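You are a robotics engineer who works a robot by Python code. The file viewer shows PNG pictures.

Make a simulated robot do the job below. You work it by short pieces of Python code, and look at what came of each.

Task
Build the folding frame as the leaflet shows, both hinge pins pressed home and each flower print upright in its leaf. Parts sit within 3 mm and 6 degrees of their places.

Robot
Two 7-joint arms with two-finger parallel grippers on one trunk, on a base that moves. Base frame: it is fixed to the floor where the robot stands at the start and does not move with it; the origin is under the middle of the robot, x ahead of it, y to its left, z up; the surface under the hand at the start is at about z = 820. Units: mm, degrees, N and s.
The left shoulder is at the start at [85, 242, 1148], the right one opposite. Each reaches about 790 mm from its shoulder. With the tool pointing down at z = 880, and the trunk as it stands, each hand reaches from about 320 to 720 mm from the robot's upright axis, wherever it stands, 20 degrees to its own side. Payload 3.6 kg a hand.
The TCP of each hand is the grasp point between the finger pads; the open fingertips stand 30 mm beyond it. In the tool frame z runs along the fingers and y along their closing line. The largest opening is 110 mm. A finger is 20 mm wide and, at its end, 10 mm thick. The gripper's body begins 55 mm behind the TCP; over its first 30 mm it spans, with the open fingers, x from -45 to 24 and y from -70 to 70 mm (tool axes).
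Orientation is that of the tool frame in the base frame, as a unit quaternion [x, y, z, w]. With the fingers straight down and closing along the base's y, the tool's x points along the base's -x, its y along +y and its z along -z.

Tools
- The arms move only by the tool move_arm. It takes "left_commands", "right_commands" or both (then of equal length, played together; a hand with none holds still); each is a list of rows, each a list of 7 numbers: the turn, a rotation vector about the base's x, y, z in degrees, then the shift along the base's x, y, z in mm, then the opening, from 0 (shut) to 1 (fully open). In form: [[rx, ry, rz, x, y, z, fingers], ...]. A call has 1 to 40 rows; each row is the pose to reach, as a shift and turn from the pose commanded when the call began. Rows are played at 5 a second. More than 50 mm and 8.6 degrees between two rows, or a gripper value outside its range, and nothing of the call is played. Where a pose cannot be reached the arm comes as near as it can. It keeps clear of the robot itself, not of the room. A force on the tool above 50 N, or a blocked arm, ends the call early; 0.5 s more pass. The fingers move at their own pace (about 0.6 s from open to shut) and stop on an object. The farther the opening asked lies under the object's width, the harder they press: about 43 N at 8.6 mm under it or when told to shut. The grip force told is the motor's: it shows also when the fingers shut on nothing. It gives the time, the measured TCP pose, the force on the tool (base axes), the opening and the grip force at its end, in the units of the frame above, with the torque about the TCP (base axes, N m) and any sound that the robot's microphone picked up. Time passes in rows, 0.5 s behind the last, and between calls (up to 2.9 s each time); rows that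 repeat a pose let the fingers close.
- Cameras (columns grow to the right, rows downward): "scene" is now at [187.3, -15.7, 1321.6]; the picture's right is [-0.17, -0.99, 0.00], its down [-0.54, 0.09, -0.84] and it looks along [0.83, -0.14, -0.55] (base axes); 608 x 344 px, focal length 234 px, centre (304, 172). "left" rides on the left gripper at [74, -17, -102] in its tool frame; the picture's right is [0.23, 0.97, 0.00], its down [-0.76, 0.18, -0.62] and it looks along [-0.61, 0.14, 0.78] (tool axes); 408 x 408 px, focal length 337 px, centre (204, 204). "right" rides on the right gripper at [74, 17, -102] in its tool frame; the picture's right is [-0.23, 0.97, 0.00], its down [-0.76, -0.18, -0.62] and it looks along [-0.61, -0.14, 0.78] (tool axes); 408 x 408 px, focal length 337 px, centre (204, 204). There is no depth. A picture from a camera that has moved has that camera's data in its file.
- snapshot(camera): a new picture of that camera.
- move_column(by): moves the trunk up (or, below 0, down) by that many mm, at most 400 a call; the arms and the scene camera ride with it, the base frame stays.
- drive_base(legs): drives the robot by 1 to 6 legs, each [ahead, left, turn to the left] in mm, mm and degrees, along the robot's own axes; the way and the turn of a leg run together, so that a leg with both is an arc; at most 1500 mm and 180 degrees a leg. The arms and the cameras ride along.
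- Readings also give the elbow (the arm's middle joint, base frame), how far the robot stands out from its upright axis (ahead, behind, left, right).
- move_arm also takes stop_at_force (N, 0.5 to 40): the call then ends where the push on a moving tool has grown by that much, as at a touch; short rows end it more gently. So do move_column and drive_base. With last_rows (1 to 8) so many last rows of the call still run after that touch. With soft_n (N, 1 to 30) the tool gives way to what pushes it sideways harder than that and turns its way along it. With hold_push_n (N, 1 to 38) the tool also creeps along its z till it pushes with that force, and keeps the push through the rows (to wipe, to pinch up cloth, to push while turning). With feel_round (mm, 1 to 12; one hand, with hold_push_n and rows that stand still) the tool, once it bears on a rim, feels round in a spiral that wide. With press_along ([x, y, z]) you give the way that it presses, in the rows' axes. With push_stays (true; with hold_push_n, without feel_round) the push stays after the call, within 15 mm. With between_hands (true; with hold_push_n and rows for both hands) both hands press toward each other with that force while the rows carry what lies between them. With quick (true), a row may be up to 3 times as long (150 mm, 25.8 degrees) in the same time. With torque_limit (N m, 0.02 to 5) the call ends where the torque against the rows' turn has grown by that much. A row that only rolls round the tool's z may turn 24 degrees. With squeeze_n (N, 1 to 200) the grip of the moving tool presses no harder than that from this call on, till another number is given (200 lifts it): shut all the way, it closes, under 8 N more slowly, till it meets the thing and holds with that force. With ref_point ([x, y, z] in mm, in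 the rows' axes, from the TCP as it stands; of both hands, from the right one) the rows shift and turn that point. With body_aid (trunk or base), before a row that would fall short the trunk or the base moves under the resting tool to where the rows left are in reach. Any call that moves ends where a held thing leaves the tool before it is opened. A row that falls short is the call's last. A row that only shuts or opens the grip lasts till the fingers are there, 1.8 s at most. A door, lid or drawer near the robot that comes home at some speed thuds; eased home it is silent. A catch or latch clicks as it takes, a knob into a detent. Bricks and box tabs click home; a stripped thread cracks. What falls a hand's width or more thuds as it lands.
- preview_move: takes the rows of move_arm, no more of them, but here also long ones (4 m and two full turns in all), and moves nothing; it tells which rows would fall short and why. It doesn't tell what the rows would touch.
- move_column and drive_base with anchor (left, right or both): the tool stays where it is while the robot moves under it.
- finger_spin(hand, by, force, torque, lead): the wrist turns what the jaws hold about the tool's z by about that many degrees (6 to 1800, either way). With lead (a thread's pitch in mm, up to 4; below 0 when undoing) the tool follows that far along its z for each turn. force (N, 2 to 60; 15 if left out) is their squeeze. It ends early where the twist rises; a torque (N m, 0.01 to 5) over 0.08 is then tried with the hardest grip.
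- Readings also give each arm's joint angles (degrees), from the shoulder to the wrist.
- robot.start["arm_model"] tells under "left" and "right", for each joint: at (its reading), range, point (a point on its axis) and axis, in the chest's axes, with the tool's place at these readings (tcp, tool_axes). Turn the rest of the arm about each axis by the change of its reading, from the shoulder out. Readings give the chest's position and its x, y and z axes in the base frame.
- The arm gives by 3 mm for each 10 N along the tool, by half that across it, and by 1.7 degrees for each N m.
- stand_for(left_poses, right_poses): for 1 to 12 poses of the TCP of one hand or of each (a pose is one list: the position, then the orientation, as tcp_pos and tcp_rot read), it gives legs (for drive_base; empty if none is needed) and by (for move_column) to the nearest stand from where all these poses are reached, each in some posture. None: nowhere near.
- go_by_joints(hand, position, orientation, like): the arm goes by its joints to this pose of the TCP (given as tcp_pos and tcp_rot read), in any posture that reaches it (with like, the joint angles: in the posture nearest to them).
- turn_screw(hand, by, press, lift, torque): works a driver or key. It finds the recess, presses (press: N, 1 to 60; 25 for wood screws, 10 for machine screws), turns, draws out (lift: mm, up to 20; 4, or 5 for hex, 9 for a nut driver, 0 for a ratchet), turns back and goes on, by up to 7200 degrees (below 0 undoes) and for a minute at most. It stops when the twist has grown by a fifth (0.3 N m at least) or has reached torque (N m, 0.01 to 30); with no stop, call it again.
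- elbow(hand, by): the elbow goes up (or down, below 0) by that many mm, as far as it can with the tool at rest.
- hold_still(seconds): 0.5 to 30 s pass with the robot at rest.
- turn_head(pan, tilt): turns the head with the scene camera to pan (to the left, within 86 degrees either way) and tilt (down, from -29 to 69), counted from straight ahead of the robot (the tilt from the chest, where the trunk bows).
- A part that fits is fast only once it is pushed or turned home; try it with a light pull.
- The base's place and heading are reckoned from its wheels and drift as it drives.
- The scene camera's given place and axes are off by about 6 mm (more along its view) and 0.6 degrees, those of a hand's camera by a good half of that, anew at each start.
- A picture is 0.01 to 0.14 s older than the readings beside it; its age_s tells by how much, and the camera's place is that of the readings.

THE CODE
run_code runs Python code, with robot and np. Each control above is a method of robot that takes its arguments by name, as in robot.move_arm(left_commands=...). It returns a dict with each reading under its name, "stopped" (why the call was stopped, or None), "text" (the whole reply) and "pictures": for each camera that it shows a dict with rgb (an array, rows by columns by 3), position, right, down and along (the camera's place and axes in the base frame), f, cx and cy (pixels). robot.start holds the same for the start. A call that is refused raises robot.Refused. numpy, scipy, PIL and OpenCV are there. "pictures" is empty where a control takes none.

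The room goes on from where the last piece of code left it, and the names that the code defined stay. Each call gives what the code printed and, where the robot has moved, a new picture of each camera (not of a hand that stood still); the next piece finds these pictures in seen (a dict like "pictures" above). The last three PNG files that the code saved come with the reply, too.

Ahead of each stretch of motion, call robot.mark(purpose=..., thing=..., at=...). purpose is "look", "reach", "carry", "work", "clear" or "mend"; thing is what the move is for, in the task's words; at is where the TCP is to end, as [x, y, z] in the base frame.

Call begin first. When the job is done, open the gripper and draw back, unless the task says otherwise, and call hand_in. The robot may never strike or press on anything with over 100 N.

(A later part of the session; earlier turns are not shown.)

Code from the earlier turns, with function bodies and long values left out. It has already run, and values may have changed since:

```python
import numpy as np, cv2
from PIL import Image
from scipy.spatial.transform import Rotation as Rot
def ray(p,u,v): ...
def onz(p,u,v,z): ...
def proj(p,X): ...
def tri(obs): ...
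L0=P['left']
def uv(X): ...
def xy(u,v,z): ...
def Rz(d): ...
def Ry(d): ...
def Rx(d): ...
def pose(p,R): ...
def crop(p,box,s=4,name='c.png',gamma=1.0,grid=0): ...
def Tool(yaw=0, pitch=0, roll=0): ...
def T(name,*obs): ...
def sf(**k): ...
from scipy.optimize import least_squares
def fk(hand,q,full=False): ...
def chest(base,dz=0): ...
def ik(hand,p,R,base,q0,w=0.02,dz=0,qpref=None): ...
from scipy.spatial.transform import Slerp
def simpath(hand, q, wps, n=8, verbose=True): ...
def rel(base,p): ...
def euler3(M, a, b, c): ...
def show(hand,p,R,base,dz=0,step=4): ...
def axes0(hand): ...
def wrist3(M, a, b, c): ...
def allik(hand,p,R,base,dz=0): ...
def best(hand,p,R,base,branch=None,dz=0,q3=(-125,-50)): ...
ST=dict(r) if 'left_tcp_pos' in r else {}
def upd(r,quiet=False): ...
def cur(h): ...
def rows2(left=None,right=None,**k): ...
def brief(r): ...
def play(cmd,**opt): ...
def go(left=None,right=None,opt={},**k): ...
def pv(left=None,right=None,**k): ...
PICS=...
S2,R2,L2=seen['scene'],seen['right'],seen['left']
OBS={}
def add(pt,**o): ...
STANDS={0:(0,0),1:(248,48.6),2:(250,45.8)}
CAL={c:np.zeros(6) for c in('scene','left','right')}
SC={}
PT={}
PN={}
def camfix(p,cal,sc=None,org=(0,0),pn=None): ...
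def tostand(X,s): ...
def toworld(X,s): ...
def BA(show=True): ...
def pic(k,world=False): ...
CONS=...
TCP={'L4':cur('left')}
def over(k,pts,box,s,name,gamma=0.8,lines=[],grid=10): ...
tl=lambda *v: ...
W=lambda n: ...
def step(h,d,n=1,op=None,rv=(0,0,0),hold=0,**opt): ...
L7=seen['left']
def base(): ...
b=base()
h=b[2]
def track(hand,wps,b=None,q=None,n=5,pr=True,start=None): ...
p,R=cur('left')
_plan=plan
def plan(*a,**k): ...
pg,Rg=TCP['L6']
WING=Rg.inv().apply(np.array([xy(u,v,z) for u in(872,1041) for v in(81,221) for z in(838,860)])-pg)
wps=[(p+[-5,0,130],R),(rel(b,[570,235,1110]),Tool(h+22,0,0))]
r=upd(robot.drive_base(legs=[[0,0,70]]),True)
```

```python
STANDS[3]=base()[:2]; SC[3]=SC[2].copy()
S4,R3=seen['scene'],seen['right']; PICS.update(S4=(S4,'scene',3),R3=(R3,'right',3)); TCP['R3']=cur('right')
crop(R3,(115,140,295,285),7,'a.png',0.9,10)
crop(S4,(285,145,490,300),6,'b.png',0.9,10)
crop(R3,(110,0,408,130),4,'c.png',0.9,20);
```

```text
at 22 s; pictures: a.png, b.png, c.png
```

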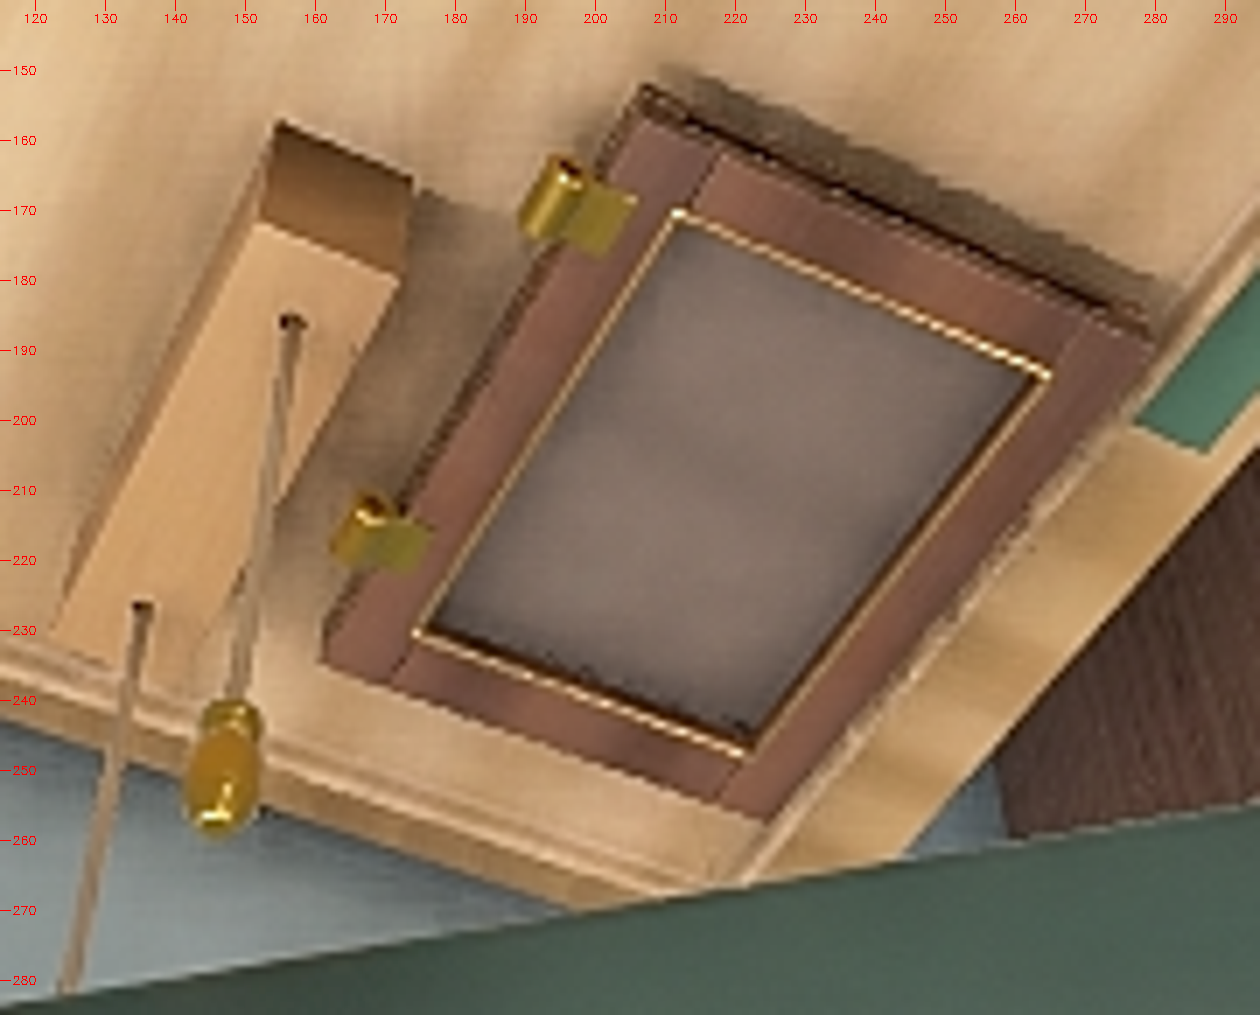

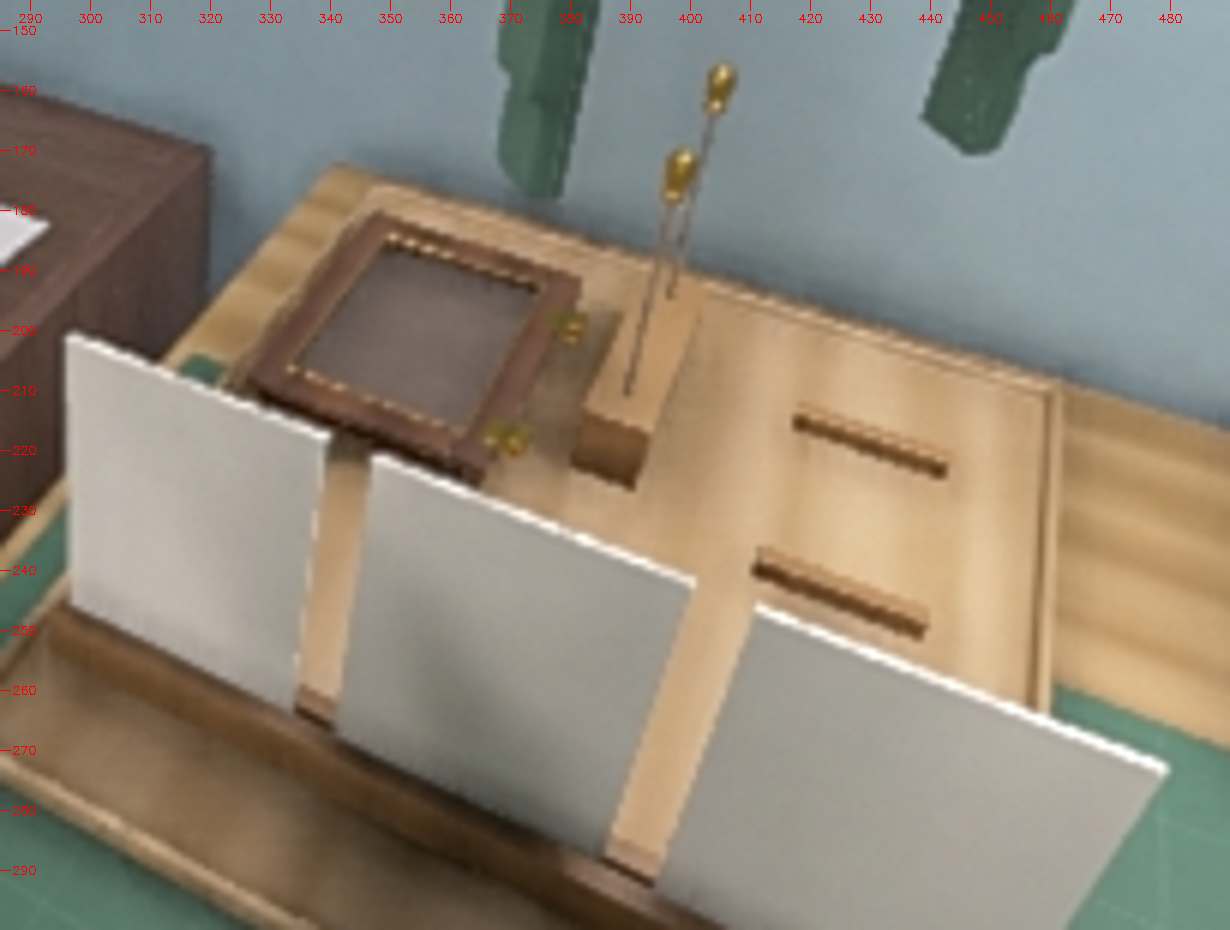

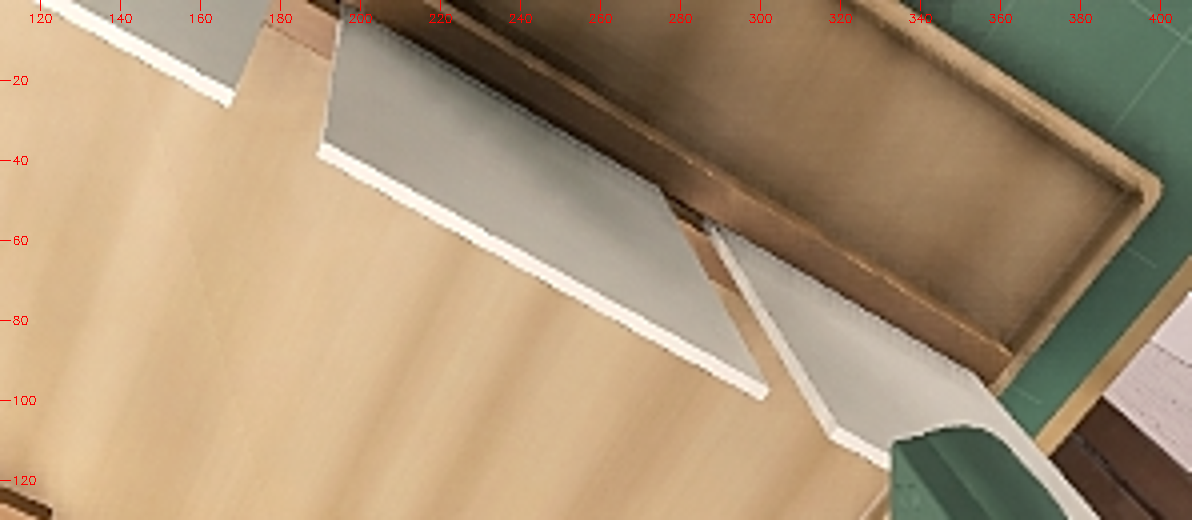

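```python
add('p1b',R3=(156.6,185.8),S4=(389.5,210.7)); add('p2b',R3=(135.2,226.6),S4=(396.8,194.5))
add('B_nh',R3=(207.6,156.6),S4=(365.5,221.7)); OBS['B_nh'].pop('S1')
add('B_no',R3=(279.8,189),S4=(325.3,207.5)); add('B_fh',R3=(160.5,234.3),S4=(381.7,191.7)); add('B_fo',R3=(224.3,257.2),S4=(348,180.3))
add('Bw_nh',R3=(211.7,170.3),L1=(189,158.3)); add('Bw_no',R3=(264.8,193.6),L1=(249.3,170.3)); add('Bw_fh',R3=(174.5,230.3),L1=(173.3,225.3)); add('Bw_fo',R3=(222,247.8),L1=(224.7,233.5))
add('cM_L',R3=(301.5,98),S4=(347,220.8)); add('cM_R',R3=(189.8,37.3),S4=(400.8,242)); add('cR_L',R3=(168,24.8),S4=(410.8,245.8)); add('cR_R',S4=(479.3,273)); add('cL_L',S4=(296.3,200.8))
add('cL_R',R3=(318,108.3),S4=(340,217.7),L1=(235.3,66.3))
add('p1h',R3=(146.6,251.5),S4=(398.4,173),S1=(199.6,177.3),S0=(246.7,132.5))
add('p2h',S4=(405,158.8),S1=(205.8,160.2),S0=(252.3,123.5))
add('Aw_no',L4=(258.7,8.7))
BA()
def Wd(n,s): return tostand(PT[n],s)
for n in ('p1b','p1h','p2b','p2h','B_no','B_nh','B_fo','cL_L','cL_R','cM_L','cM_R','cR_L','cR_R'): print(n,Wd(n,3),uv(Wd(n,3)))
```

```text
cost 93.2 dof 191
scene [-0.26, -2.49, -4.15, 0.27, -0.0, -0.1] +- [1.58, 1.79, 1.86, 0.12, 0.14, 0.12]
left [1.04, 1.35, 4.06, -0.06, 0.52, -0.02] +- [1.44, 1.43, 1.93, 0.14, 0.13, 0.15]
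right [-1.42, -1.23, -1.17, 0.03, -0.08, 0.25] +- [1.72, 1.6, 2.07, 0.14, 0.15, 0.15]
{0: [0.0, -0.0, 0.0], 1: [-0.64, -1.36, 0.19], 2: [-0.23, -0.18, 0.36], 3: [-3.0, -2.33, -0.26]}
  big S4 B_nh [-0.2  1.3]
p1b [976.6  59.3 866.5] [942.5 262.7 866.5]
p1h [975.9  61.8 995.7] [941.2 265.  995.7]
p2b [1064.5   40.9  866.4] [1032.3  263.1  866.4]
p2h [1064.8   44.7  993.7] [1031.8  266.9  993.7]
B_no [942.4 238.5 853.3] [871.4 430.7 853.3]
B_nh [917.9 118.8 853.3] [872.6 308.6 853.3]
B_fo [1107.9  204.4  853.3] [1040.5  432.1  853.3]
cL_L [791.3 272.8 990.2] [716.5 432.6 990.2]
cL_R [770.  171.5 992.1] [716.9 329.1 992.1]
cM_L [765.8 154.6 992. ] [716.4 311.7 992. ]
cM_R [745.7  54.8 991.4] [717.7 209.9 991.4]
cR_L [741.8  37.7 991.8] [717.4 192.4 991.8]
cR_R [719.9 -62.  993.2] [716.9  90.2 993.2]
at 22 s; pictures: none, as the robot has not moved
```

```python
b=base(); h=b[2]
wl=[(rel(b,[600,230,1120]),Tool(h+26,25,45)),(rel(b,[620,200,1120]),Tool(h+20,65,120)),(rel(b,[620,150,1115]),Tool(h+6,90,179.9))]
wr=[([945,60,1115],Tool(2),0.6),([976.5,59.5,1070],Tool(-5),0.4)]
track('left',wl); track('right',wr+[([976.5,59.5,1018],Tool(-5))])
c=rows2(wl,wr); print(len(c['left_commands']),robot.preview_move(**c)['text'])
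```

```text
q [ 121.   37.  -94.   89.  119. -114.   69.] jump 8 margin 21 el [ 346.  568. 1240.]
   q [ 113.   37.  -96.  110.   72. -111.    9.] jump 16 margin 34 el [ 353.  574. 1205.]
   q [ 122.   31. -122.  116.   38. -103.  -32.] jump 9 margin 25 el [ 372.  554. 1238.]
   q [ 110.   35.  -74.   55. -155.  146.  169.] jump 339 margin 1 el [ 748. -124. 1201.]
   q [100.  -7.  56.  44.  56. 147. 123.] jump 211 margin 1 el [ 704.   46. 1162.]
   q [ 94.  -9.  57.  49.  63. 140. 127.] jump 2 margin 14 el [ 698.   55. 1128.]
30 every row is in reach
at 22 s; pictures: scene
```

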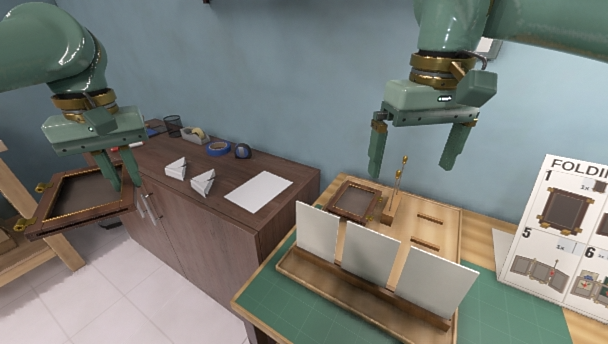

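```python
for yw in (-15,-30,-45):
    print(yw); track('right',[([945,60,1115],Tool(yw*0.8)),([976.5,59.5,1070],Tool(yw)),([976.5,59.5,1018],Tool(yw))],n=8)
```

```text
-15
   q [ 125.   34. -107.   55. -114.  122. -162.] jump 9 margin 5 el [ 734. -131. 1253.]
   q [ 118.   31. -106.   44. -114.  118. -163.] jump 2 margin 9 el [ 743. -107. 1225.]
   q [ 113.   33. -105.   49. -112.  110. -157.] jump 1 margin 10 el [ 748. -118. 1200.]
-30
   q [ 125.   34. -107.   55. -114.  122. -150.] jump 9 margin 6 el [ 734. -131. 1253.]
   q [ 118.   31. -106.   44. -114.  118. -148.] jump 2 margin 22 el [ 743. -107. 1225.]
   q [ 113.   33. -105.   49. -112.  110. -142.] jump 1 margin 25 el [ 748. -118. 1200.]
-45
   q [ 125.   34. -107.   55. -114.  122. -138.] jump 9 margin 8 el [ 734. -131. 1253.]
   q [ 118.   31. -106.   44. -114.  118. -133.] jump 2 margin 34 el [ 743. -107. 1225.]
   q [ 113.   33. -105.   49. -112.  110. -127.] jump 1 margin 40 el [ 748. -118. 1200.]
at 22 s; pictures: none, as the robot has not moved
```

```python
wr=[([945,60,1115],Tool(-18),0.6),([976.5,59.5,1070],Tool(-25),0.4)]
r=go(wl,wr)
```

```text
t 28.8 stopped None
  left [ 719.   479.5 1117. ] [0.674, 0.213, 0.676, -0.21] F [ 0.2  0.  -1.9] T [-0.01, 0.1, -0.01] w 17.0 g 42.7 q [117, 34, -115, 117, 36, -103, -37]
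  right [ 977.3   59.6 1071.5] [0.218, 0.976, 0.0, 0.0] F [-0.4 -0.6  0.5] T [-0.01, 0.01, 0.04] w 43.9 g 0.2 q [119, 31, -107, 45, -113, 118, -153]
  >> left joints allow a turn about the tool's z of: [160.0, -320.0]
  >> right joints allow a turn about the tool's z of: [340.0, -20.0]
at 29 s; pictures: scene, right, left
```

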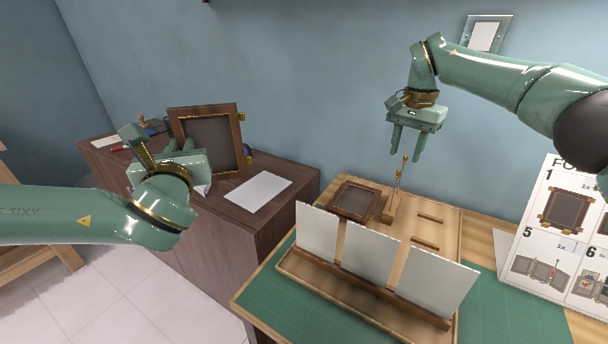

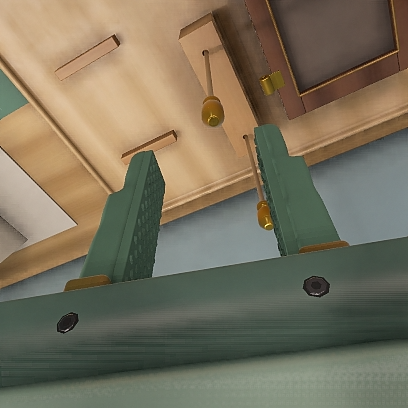

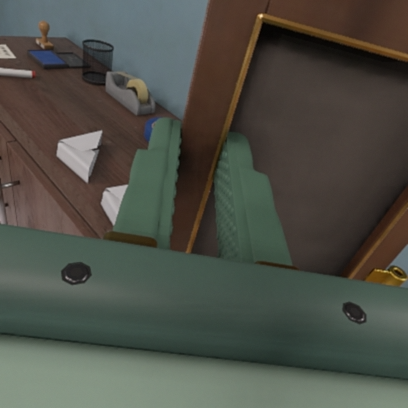

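```python
S5,R4,L8=seen['scene'],seen['right'],seen['left']; PICS.update(S5=(S5,'scene',3),R4=(R4,'right',3),L8=(L8,'left',3)); TCP['R4']=cur('right'); TCP['L8']=cur('left')
over('R4',[Wd(n,3) for n in('p1b','p1h','p2b','p2h','B_fh','Bw_fh')],(170,5,320,150),8,'a.png',0.9)
over('R4',[Wd(n,3) for n in('p2b','p2h')],(230,120,310,240),8,'b.png',0.9)
crop(S5,(155,90,265,185),10,'c.png',0.8,10);
```

```text
at 29 s; pictures: a.png, b.png, c.png
```

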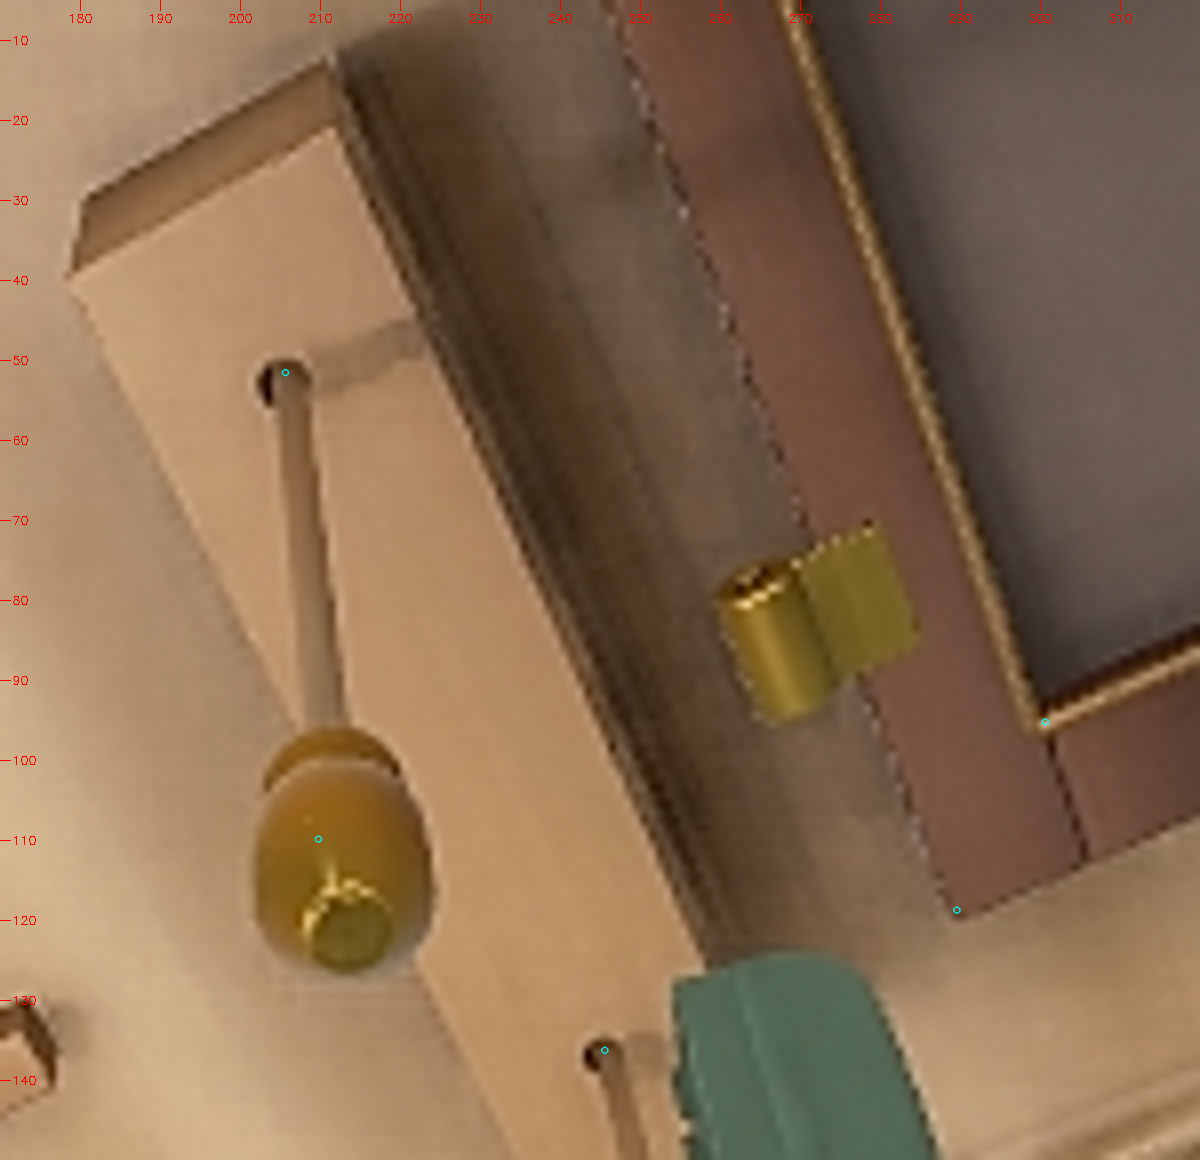

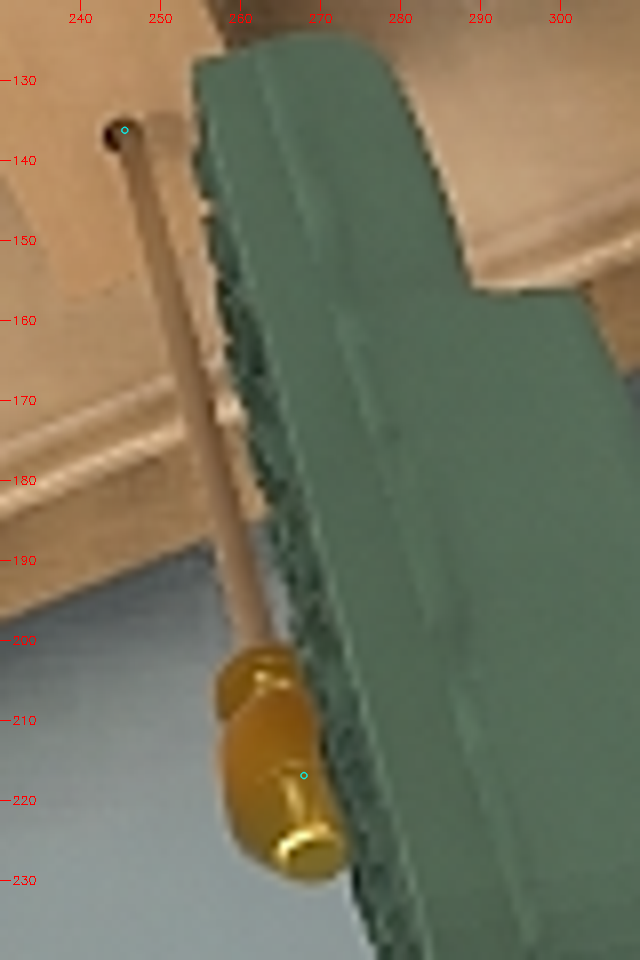

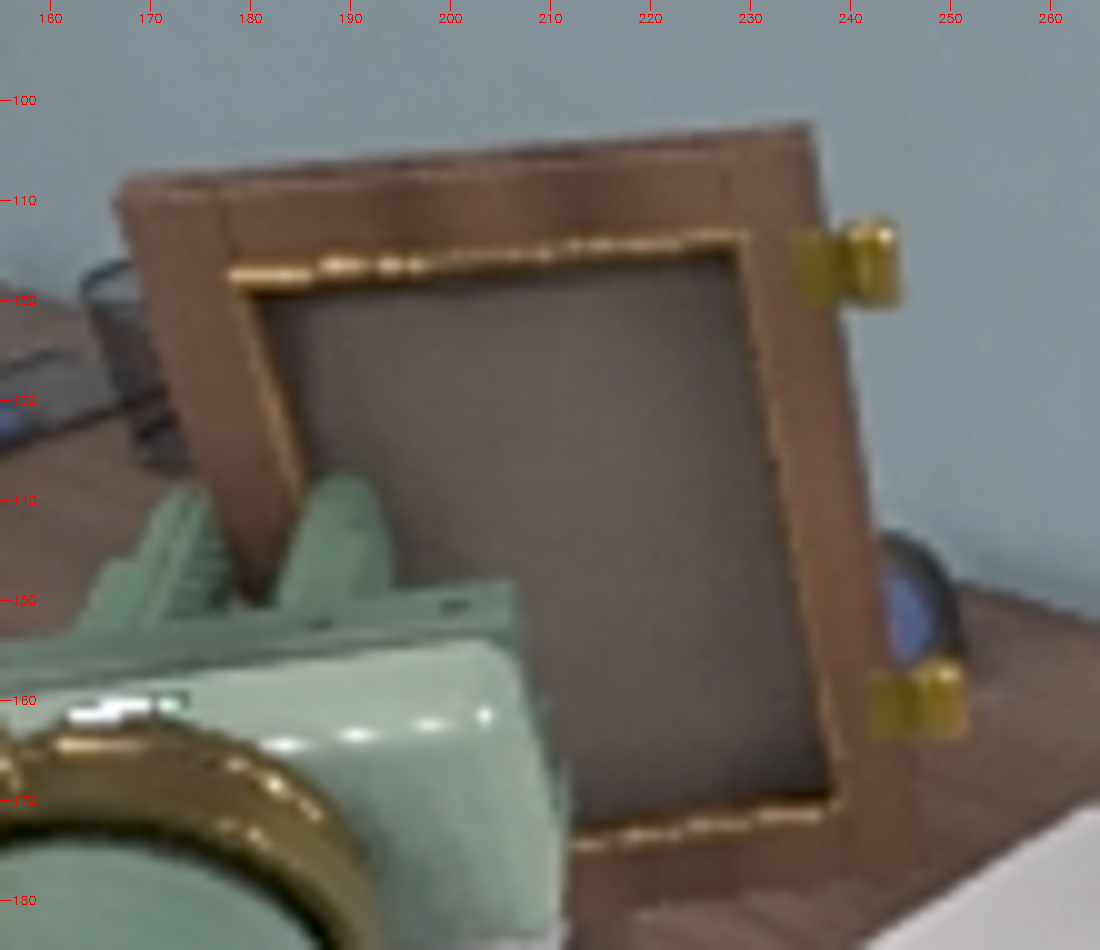

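```python
add('p1b',R4=(205.5,53)); add('p2b',R4=(245.3,136.7)); add('p1h',R4=(212.9,113)); add('B_fh',R4=(289.3,120)); add('Bw_fh',R4=(300,95.8)); add('p2h',R4=(266,218.5))
add('p1t',R4=(213.6,121.2),R3=(145.6,257.3),S4=(398.9,170.3),S1=(199,174.6))
add('p2t',R4=(268.4,226.6),S4=(405.5,156),S1=(205.2,157.6))
BA()
for n in ('p1b','p1h','p1t','p2b','p2h','p2t'): print(n,Wd(n,3))
p,R=cur('right'); w=ST['right_gripper_width']/2
q=pic('R4')
def onplane(p,u,v,X0,n):
    o,d=ray(p,u,v); return o+d*((np.array(X0)-o)@n)/(d@n)
print('pin frame',[R.inv().apply(Wd(n,3)-p) for n in ('p1b','p1h','p1t')])
for z in (1,): print('collar low edge',onplane(q,211,96,Wd('p1h',3)-R.apply([-5,0,0]),R.apply([1,0,0])))
over('R4',[p+R.apply([x,y,30]) for x in(-10,10) for y in (-w,w)],(110,110,300,230),6,'a.png',0.9)
```

```text
cost 99.0 dof 211
scene [0.19, -2.34, -4.66, 0.28, 0.03, -0.06] +- [1.14, 1.77, 1.5, 0.11, 0.11, 0.1]
left [0.79, 1.26, 3.86, -0.06, 0.49, 0.01] +- [1.27, 1.38, 1.75, 0.13, 0.11, 0.14]
right [-2.05, -1.51, -1.64, 0.01, -0.11, 0.26] +- [1.15, 1.29, 1.65, 0.12, 0.13, 0.13]
{0: [0.0, 0.0, 0.0], 1: [-0.43, -1.64, 0.19], 2: [-0.09, -0.84, 0.37], 3: [-2.81, -2.14, -0.26]}
  big S4 B_nh [-0.3  1.3]
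p1b [976.6  58.2 866.5]
p1h [978.4  61.2 993.8]
p1t [ 979.5   60.7 1001.7]
p2b [1064.3   39.8  866.5]
p2h [1063.7   43.   994.6]
p2t [1064.2   43.2 1002.8]
pin frame [array([  0. ,  -1.6, 205. ]), array([-0.3,  1.9, 77.7]), array([-1.5,  1.9, 69.8])]
collar low edge [974.   63.6 980.7]
at 29 s; pictures: a.png
```

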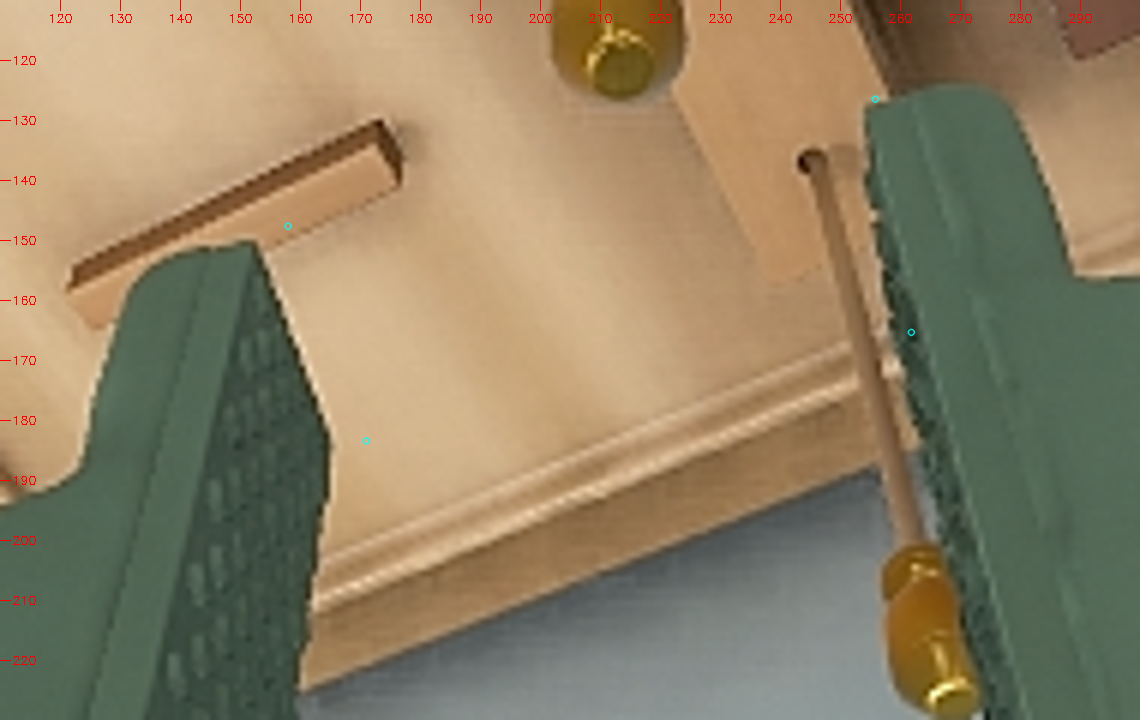

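```python
def multi(items,s,name,gamma=0.9,grid=10):
    ims=[crop(p,box,s,'tmp.png',gamma,grid) for p,box in items]; H=max(i.shape[0] for i in ims)
    import os; os.remove('tmp.png')
    Image.fromarray(np.hstack([np.pad(i,((0,H-i.shape[0]),(0,6),(0,0))) for i in ims])).save(name)
multi([(R2,(60,150,120,210)),(R2,(315,95,375,165))],10,'a.png')
multi([(L0,(30,80,90,150)),(L0,(295,140,355,205))],10,'b.png')
for k in TCP:
    p_,R_=TCP[k]; c=PICS[k][0]; print(k,R_.inv().apply(c['position']-p_).round(2).tolist(),R_.inv().apply(c['along']).round(4).tolist(),R_.inv().apply(c['right']).round(4).tolist())
```

```text
L4 [76.64, -17.62, -101.21] [-0.6091, 0.1446, 0.7799] [0.2285, 0.9736, -0.002]
L5 [75.68, -18.24, -100.72] [-0.6102, 0.1447, 0.7789] [0.2299, 0.9732, -0.0006]
L6 [75.21, -17.63, -102.32] [-0.6102, 0.1439, 0.779] [0.2297, 0.9733, 0.0003]
L7 [74.47, -16.78, -100.98] [-0.611, 0.1412, 0.7789] [0.2258, 0.9742, 0.0005]
R3 [74.47, 17.95, -102.34] [-0.6083, -0.142, 0.7808] [-0.2283, 0.9736, -0.0008]
R4 [74.49, 16.47, -103.0] [-0.6064, -0.1415, 0.7825] [-0.2275, 0.9737, -0.0002]
L8 [74.03, -17.95, -100.54] [-0.6074, 0.1412, 0.7817] [0.2274, 0.9738, 0.0008]
at 29 s; pictures: a.png, b.png
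```

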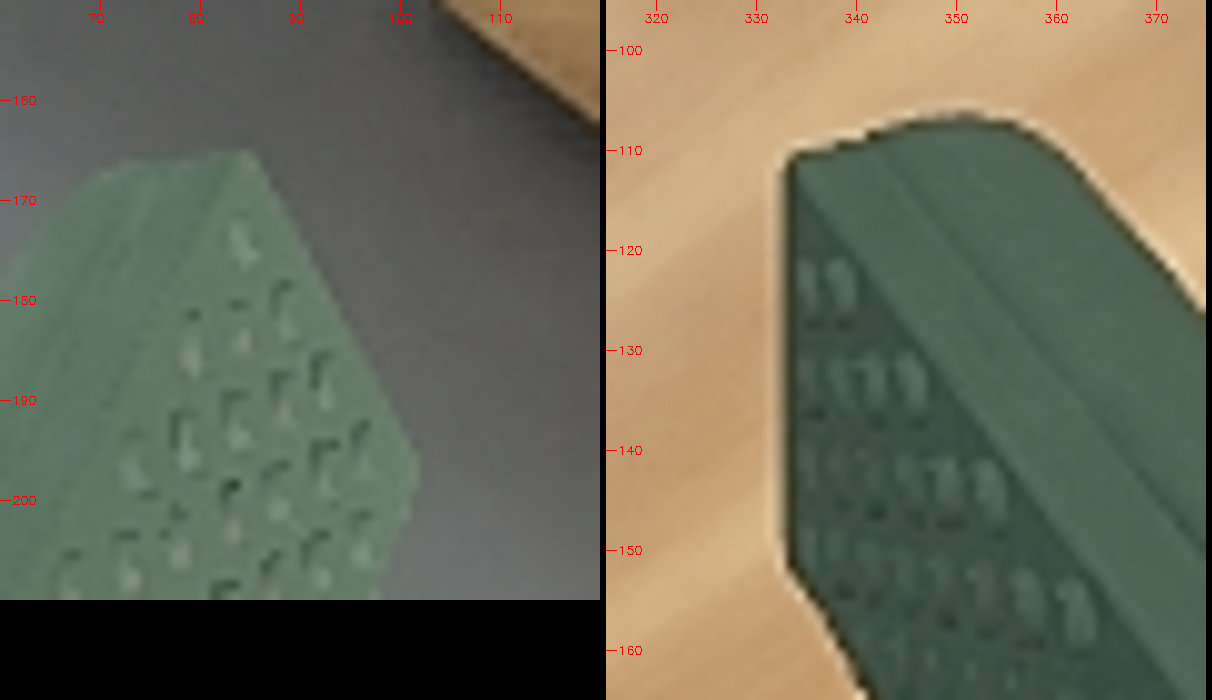

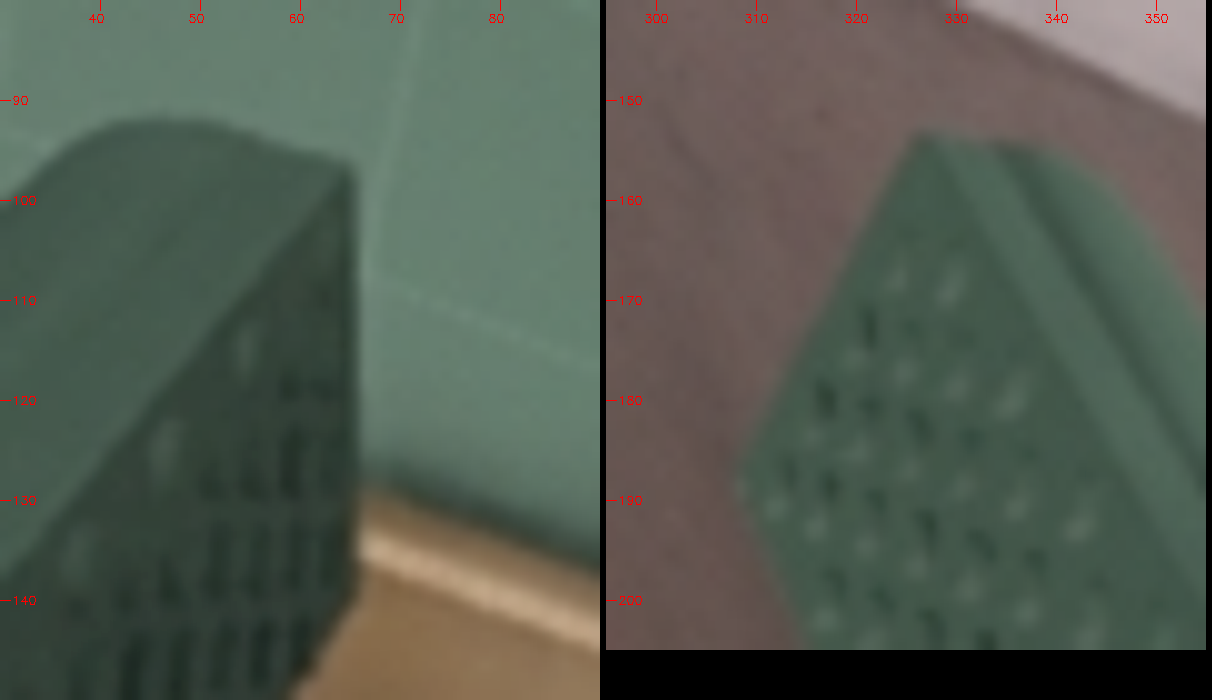

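```python
for k in ('L3','L4','L5','L6','L7'):
    c=PICS[k][0]; print(k,c['position'].tolist(),c['along'].tolist(),c['right'].tolist(), TCP[k][0] if k in TCP else '')
for k in ('S2','S3','S4','S5'):
    c=PICS[k][0]; print(k,c['position'].tolist(),c['along'].tolist())
for i in range(3):
    c=robot.snapshot(camera='right')['pictures']['right']; print(c['position'].tolist(),c['along'].tolist())
```

```text
L3 [815.9, -99.3, 1103.0] [0.625, 0.0072, -0.7806] [-0.0135, 0.9999, -0.0016] 
L4 [866.4, -110.6, 993.7] [0.621, 0.0132, -0.7838] [-0.0202, 0.9998, 0.0008] [ 944.4 -109.5  892. ]
L5 [867.2, -111.2, 976.1] [0.6221, 0.0131, -0.7828] [-0.0217, 0.9998, -0.0006] [ 944.4 -109.3  874.9]
L6 [866.7, -111.7, 976.6] [0.622, 0.0123, -0.7829] [-0.0215, 0.9998, -0.0015] [ 943.3 -110.3  873.8]
L7 [868.1, -111.0, 1025.9] [0.6206, 0.0109, -0.784] [-0.0195, 0.9998, -0.0015] [ 943.6 -110.1  924.3]
S2 [376.1, -91.0, 1321.6] [0.511, -0.663, -0.5472]
S3 [376.0, -91.1, 1321.6] [0.5117, -0.6624, -0.5472]
S4 [420.3, 125.0, 1321.5] [0.7898, 0.2771, -0.5472]
S5 [421.6, 124.7, 1319.2] [0.7899, 0.2765, -0.5473]
[916.9, 106.2, 1174.5] [0.4886, -0.3861, -0.7825]
[916.9, 106.2, 1174.5] [0.4886, -0.3861, -0.7825]
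[916.9, 106.2, 1174.5] [0.4886, -0.3861, -0.7825]
at 29 s; pictures: none, as the robot has not moved
```

```python
def nomcam(h):
    s=1 if h=='left' else -1
    al=np.array([-0.6078,0.1418*s,0.7813]); al/=np.linalg.norm(al); ri=np.array([0.2273*s,0.9738,0]); ri-=al*(ri@al); ri/=np.linalg.norm(ri)
    return dict(position=np.array([74.4,-17.3*s,-101.8]),right=ri,down=np.cross(al,ri),along=al,f=336.9,cx=204.,cy=204.)
def toolcam(h): return camfix(nomcam(h),CAL[h])
def fuse(h,p_):
    n=nomcam(h); Rc=Rot.from_matrix(np.c_[p_['right'],p_['down'],p_['along']]@np.c_[n['right'],n['down'],n['along']].T)
    p0,R0_=cur(h); R_=Rot.concatenate([Rc,R0_]).mean(); pc=p_['position']-R_.apply(n['position']); pm=(pc+p0)/2
    q=dict(p_,position=pm+R_.apply(n['position']),right=R_.apply(n['right']),down=R_.apply(n['down']),along=R_.apply(n['along']))
    return q,(pm,R_)
FING=[('right',110.2,1,-1,(84.6,164.8)),('right',110.2,-1,-1,(102.3,196.5)),('right',110.2,1,1,(332.7,110.5)),('right',110.2,-1,1,(332.7,152)),
      ('right',43.9,1,-1,(152.5,150.2)),('right',43.9,-1,-1,(165.2,184)),('right',43.9,1,1,(254.2,127.5)),
      ('left',110.3,1,-1,(65.7,96.3)),('left',110.3,-1,-1,(66,139.5)),('left',110.3,1,1,(326.2,153)),('left',110.3,-1,1,(308,187.7)),
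      ('left',38.9,1,1,(250.7,136.7)),('left',38.9,-1,1,(237,174)),('left',38.9,1,-1,(155,115))]
import inspect
FP=np.array([10,0,30.])
def fingres(cal,fp):
    out=[]
    for h_,w_,sx,sy,u in FING:
        c=camfix(nomcam(h_),cal[list(CAL).index(h_)]); out.append((proj(c,[sx*fp[0],sy*(w_/2+fp[1]),fp[2]])-u)/0.6)
    return np.r_[np.concatenate(out),(fp-[10,0,30])/[0.5,0.7,0.7]]
def BA(show=True):
    global FP
    names=[n for n in OBS]; pics=sorted({k for o in OBS.values() for k in o}); stands=sorted({PICS[k][2] for k in pics}); cams=list(CAL)
    for n in names:
        if n not in PT: PT[n]=tri([(pic(k,True),*uv_) for k,uv_ in OBS[n].items()])[0]
    x0=np.r_[np.concatenate([CAL[c] for c in cams]),np.concatenate([SC.get(s,np.zeros(3)) for s in stands]),np.concatenate([PN.get(k,np.zeros(6)) for k in pics]),np.concatenate([PT[n] for n in names]),FP]
    a=18;b=a+3*len(stands);c_=b+6*len(pics)
    idx={k:[i for i,n in enumerate(names) if k in OBS[n]] for k in pics}; uvs={k:np.array([OBS[names[i]][k] for i in idx[k]]) for k in pics}
    def f(x,det=False):
        cal=x[:a].reshape(3,6); sc=x[a:b].reshape(-1,3); pn=x[b:c_].reshape(-1,6); X=x[c_:-3].reshape(-1,3); out=[];D={}
        for j,k in enumerate(pics):
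            p,cam,s=PICS[k]; q=camfix(p,cal[cams.index(cam)],sc[stands.index(s)],STANDS[s],pn[j])
            e=proj(q,X[idx[k]])-uvs[k]; D[k]=e; e=e/0.4; out.append((e/(1+(e/2.5)**2)**0.25).ravel())
        if det: return D
        out.append((cal/np.array([[4,4,6,.45,.45,.45],[2.2,2.2,3.3,.27,.27,.27],[2.2,2.2,3.3,.27,.27,.27]])).ravel())
        out.append((sc[0]/0.01)); out.append((np.diff(sc,axis=0)/[8,8,1.0]).ravel())
        out.append((pn/[.45,.45,.45,.09,.09,.09]).ravel()); out.append(fingres(cal,x[-3:]))
        d=dict(zip(names,X)); out.append(np.concatenate([np.atleast_1d(g(d)) for g in CONS]) if CONS else [])
        return np.concatenate(out)
    s=least_squares(f,x0,x_scale='jac',max_nfev=12); x=s.x; FP=x[-3:]
    for i,c in enumerate(cams): CAL[c]=x[6*i:6*i+6]
    for i,t in enumerate(stands): SC[t]=x[a+3*i:a+3*i+3]
    for i,k in enumerate(pics): PN[k]=x[b+6*i:b+6*i+6]
    for i,n in enumerate(names): PT[n]=x[c_+3*i:c_+3*i+3]
    sd=np.sqrt(np.diag(np.linalg.pinv(s.jac.T@s.jac)))
    if show:
        print('cost',round(2*s.cost,1),'dof',len(s.fun)-len(x),'FP',FP)
        for i,c in enumerate(cams): print(c,CAL[c].round(2).tolist(),'+-',sd[6*i:6*i+6].round(2).tolist())
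        print({t:SC[t].round(2).tolist() for t in stands})
        for k,e in f(x,True).items():
            for i,ee in zip(idx[k],e):
                if np.linalg.norm(ee)>1.2: print('  big',k,names[i],ee)
BA()
print(fingres(np.array(list(CAL.values())),FP)*0.6)
for n in ('p1b','p1h','p1t','p2b','p2h','p2t'): print(n,Wd(n,3))
print('pin frame',[R.inv().apply(Wd(n,3)-p) for n in ('p1b','p1h','p1t')])
for n in('kTL','kBL','tFR','A_no'): print(n,PT[n])
```

```text
cost 136.3 dof 239 FP [ 9.8  1.1 30.2]
scene [-0.52, -3.23, -5.7, 0.29, 0.04, -0.05] +- [0.82, 1.13, 0.83, 0.1, 0.08, 0.08]
left [0.95, 2.3, 2.97, -0.09, 0.53, 0.02] +- [0.3, 0.5, 0.76, 0.11, 0.1, 0.09]
right [-1.1, -1.64, -3.82, -0.04, -0.12, 0.25] +- [0.33, 0.5, 0.77, 0.1, 0.11, 0.08]
{0: [0.0, 0.0, 0.0], 1: [-1.25, -1.79, 0.2], 2: [-0.78, -0.48, 0.34], 3: [-2.27, -2.25, -0.28]}
  big S4 B_nh [-0.3  1.3]
[-0.1 -0.5 -0.2  0.5  0.3  0.3  0.2 -0.9 -0.2 -0.5  0.2  0.4 -0.2  0.3
 -0.2 -0.2  0.3  0.2  0.2 -0.  -0.1  0.1 -0.4 -0.3 -0.1 -0.3  0.2  0.7
 -0.2  1.   0.2]
p1b [976.   59.1 867.7]
p1h [977.9  62.2 994.9]
p1t [ 979.1   61.7 1002.8]
p2b [1063.9   40.7  867.7]
p2h [1063.6   43.9  995.7]
p2t [1064.2   44.1 1003.9]
pin frame [array([  1. ,  -1. , 203.8]), array([ 0.5,  2.6, 76.6]), array([-0.7,  2.7, 68.7])]
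kTL [ 605.4 -227.   991.9]
kBL [ 605.4 -227.1  858.4]
tFR [ 404.4 -648.5  827.8]
A_no [870.9 -98.7 854.5]
at 29 s; pictures: none, as the robot has not moved
```

```python
robot.mark(purpose="reach",thing="hinge pin",at=[977,59,1016])
p,R=cur('right')
rows=plan('right',[([976.7,59.5,1016],Tool(-25),0.25,20)])
rows+=[rows[-1][:6]+[0.25],rows[-1][:6]+[0.0],rows[-1][:6]+[0.0]]
r=play({'right_commands':rows})
```

```text
t 31.0 stopped None
  left [ 719.   479.5 1117. ] [0.674, 0.214, 0.675, -0.21] F [-0.4 -0.1 -1.1] T [0.03, 0.07, 0.04] w 17.0 g 43.0 q [117, 34, -115, 117, 36, -103, -37]
  right [ 975.9   57.8 1014.4] [0.218, 0.976, 0.001, 0.002] F [0.7 0.2 1.1] T [0.0, -0.01, -0.02] w 11.5 g 43.2 q [113, 34, -105, 51, -113, 110, -146]
  >> right joints allow a turn about the tool's z of: [330.0, -20.0]
at 31 s; pictures: scene, right
```

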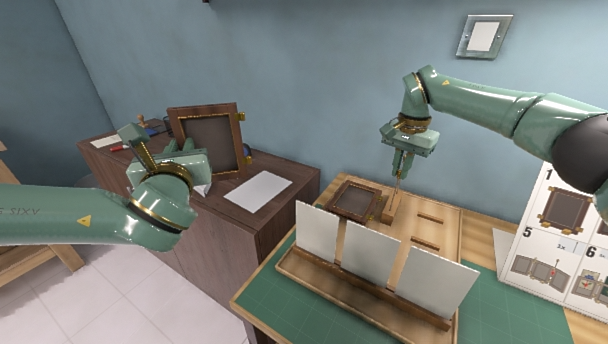

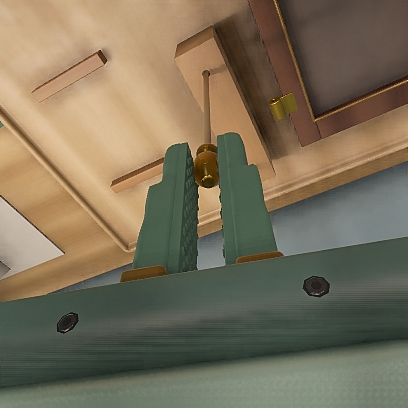

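```python
R5=seen['right']; R5,TCP['R5']=fuse('right',R5); PICS['R5']=(R5,'right',3)
robot.mark(purpose="carry",thing="hinge pin",at=[606,-227,1185])
p,R=cur('right'); b=base(); h=b[2]
wr=[(p+[0,0,20],R,0,12),(p+[0,0,62],R,0,25),(p+[-90,0,165],Tool(-20),0),(rel(b,[530,-200,1205]),Tool(h-42),0)]
track('right',wr); pv(right=wr)
for bb in [(50,-400,25),(70,-420,28),(80,-400,25),(60,-350,20)]:
    print(bb,[ (round(m),q.round(0).tolist()) for m,q,e in [best('right',[606,-227,z],Tool(-15),bb,1) for z in (1190,1022)]+[best('left',[525,-110,918],Tool(30,90,180),bb,-1)] if q is not None])
```

```text
q [ 115.   33. -106.   49. -112.  112. -148.] jump 1 margin 24 el [ 746. -119. 1209.]
   q [ 118.   31. -106.   45. -114.  118. -154.] jump 1 margin 18 el [ 741. -109. 1228.]
   q [ 135.   38. -109.   68. -113.  130. -149.] jump 7 margin 21 el [ 714. -162. 1291.]
   q [ 134.   31.  -97.   75. -116.  136. -143.] jump 2 margin 24 el [ 713. -124. 1300.]
{'right_commands': 12} every row is in reach
(50, -400, 25) [(29, [133.0, 6.0, -108.0, 50.0, -101.0, 126.0, -142.0]), (39, [108.0, 16.0, -90.0, 71.0, -122.0, 115.0, -123.0]), (39, [40.0, 17.0, -65.0, 105.0, -27.0, -88.0, -76.0])]
(70, -420, 28) [(33, [131.0, 10.0, -100.0, 57.0, -109.0, 129.0, -136.0]), (41, [108.0, 18.0, -90.0, 76.0, -122.0, 115.0, -117.0]), (37, [33.0, 15.0, -58.0, 107.0, -34.0, -78.0, -84.0])]
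(80, -400, 25) [(33, [131.0, 10.0, -98.0, 60.0, -109.0, 129.0, -135.0]), (40, [108.0, 17.0, -89.0, 78.0, -122.0, 115.0, -117.0]), (33, [23.0, 12.0, -50.0, 111.0, -41.0, -73.0, -92.0])]
(60, -350, 20) [(32, [135.0, 9.0, -106.0, 59.0, -99.0, 123.0, -140.0]), (40, [108.0, 17.0, -90.0, 77.0, -122.0, 115.0, -123.0]), (35, [30.0, 13.0, -60.0, 109.0, -35.0, -90.0, -81.0])]
at 31 s; pictures: scene
```

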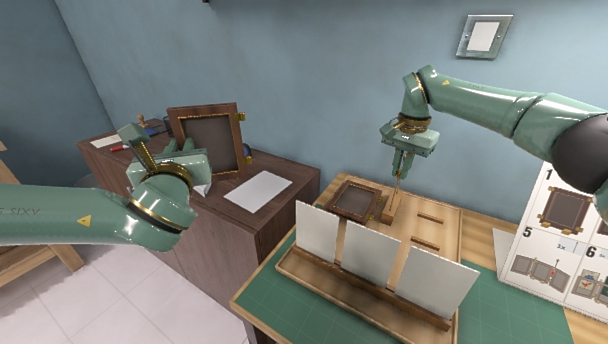

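```python
wr[-1]=(rel(b,[540,-170,1207]),Tool(h-40),0)
r=go(right=wr)
print(sf(left_poses=[pose([525,-110,918],Tool(30,90,180)),pose([500,-60,1000],Tool(30,90,180))],right_poses=[pose([606,-227,1190],Tool(-15)),pose([606,-227,1022],Tool(-15))]))
print(sf(right_poses=[pose([606,-700,1190],Tool(-15)),pose([606,-700,1022],Tool(-15))]))
```

```text
t 34.1 stopped None
  left [ 718.9  479.4 1117. ] [0.674, 0.213, 0.676, -0.21] F [ 0.1 -0.1 -1.2] T [0.06, 0.11, 0.02] w 17.0 g 43.3 q [117, 34, -116, 117, 36, -103, -37]
  right [ 802.4  164.5 1208.3] [0.096, 0.995, 0.0, -0.001] F [ 0.5 -0.2 -0.2] T [0.01, -0.03, 0.0] w 11.5 g 43.1 q [135, 25, -100, 70, -111, 132, -143]
  >> right joints allow a turn about the tool's z of: [330.0, -30.0]
legs: [[-225.0, -150.0, 0.0], [0.0, 0.0, -15.0]] by: 100.0
legs: [[-75.0, -150.0, 0.0]] by: 100.0
at 34 s; pictures: scene, right
```

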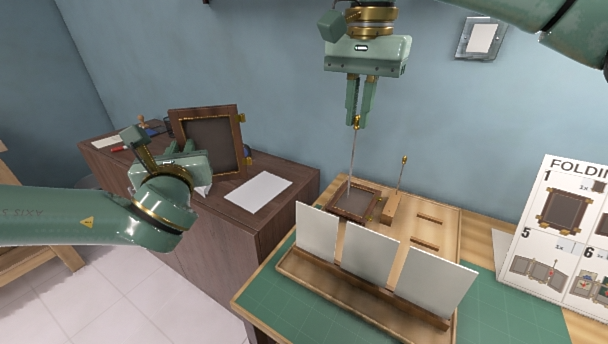

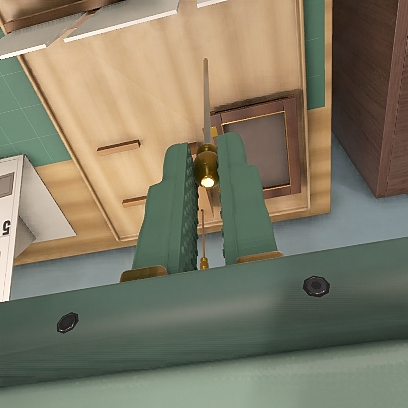

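```python
def reg(name,cam,stand):
    p_=seen[cam]
    if cam!='scene': p_,TCP[name]=fuse(cam,p_)
    PICS[name]=(p_,cam,stand); return p_
S6=reg('S6','scene',3); R6=reg('R6','right',3)
multi([(R6,(185,50,230,195)),(S6,(330,105,380,210))],7,'a.png')
multi([(R5,(185,55,230,195))],7,'b.png')
```

```text
at 34 s; pictures: a.png, b.png
```

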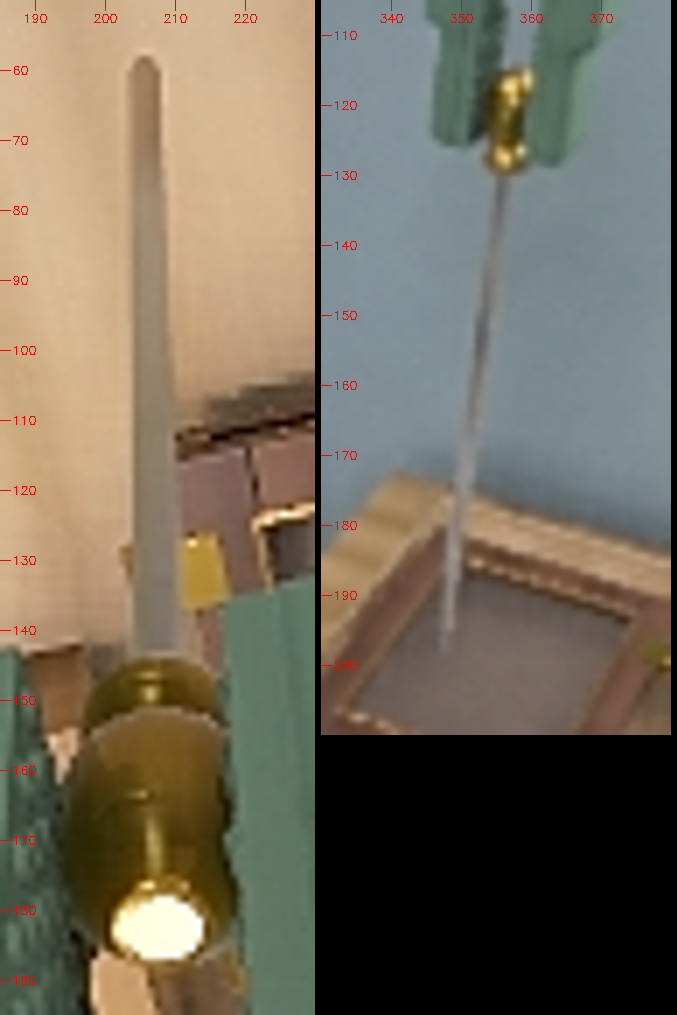

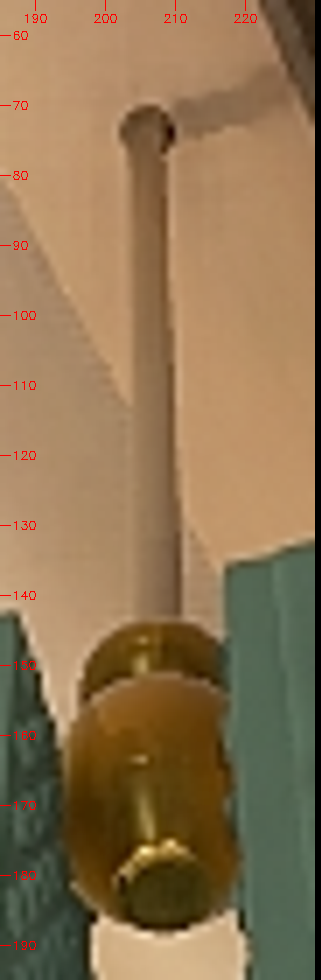

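```python
def totool(k,X): p_,R_=TCP[k]; return R_.inv().apply(X-p_)
for n,a_,b_ in [('tip',(205.5,59.3),(347.5,198.3)),('top',(207.6,182.5),(358,115.8)),('collar',(206.8,152),(356.4,127.7))]:
    X,e=tri([(pic('R6'),*a_),(pic('S6'),*b_)]); print(n,X,e,totool('R6',X))
c=toolcam('right')
print('hole in tool frame at grasp',totool('R5',Wd('p1b',3)),totool('R5',onz(pic('R5'),206,73.5,Wd('p1b',3)[2])))
for z in (175,180,185): print(z,onz(c,205.5,59.3,z))
print(onz(c,207.6,182.5,12))
```

```text
tip [ 803.   163.9 1019.5] [1.3, 1.3] [ -1.3  -1.4 189.2]
top [ 804.8  163.9 1195. ] [0.6, 0.6] [-2.6 -1.  13.7]
collar [ 802.1  164.3 1174.7] [1.3, 1.3] [ 0.1 -1.1 34. ]
hole in tool frame at grasp [  0.3  -0.1 147.5] [  0.8   0.4 147.5]
175 [  3.1   0.7 175. ]
180 [  1.7   0.4 180. ]
185 [  0.4   0.1 185. ]
[-1.  -0.2 12. ]
at 34 s; pictures: none, as the robot has not moved
```

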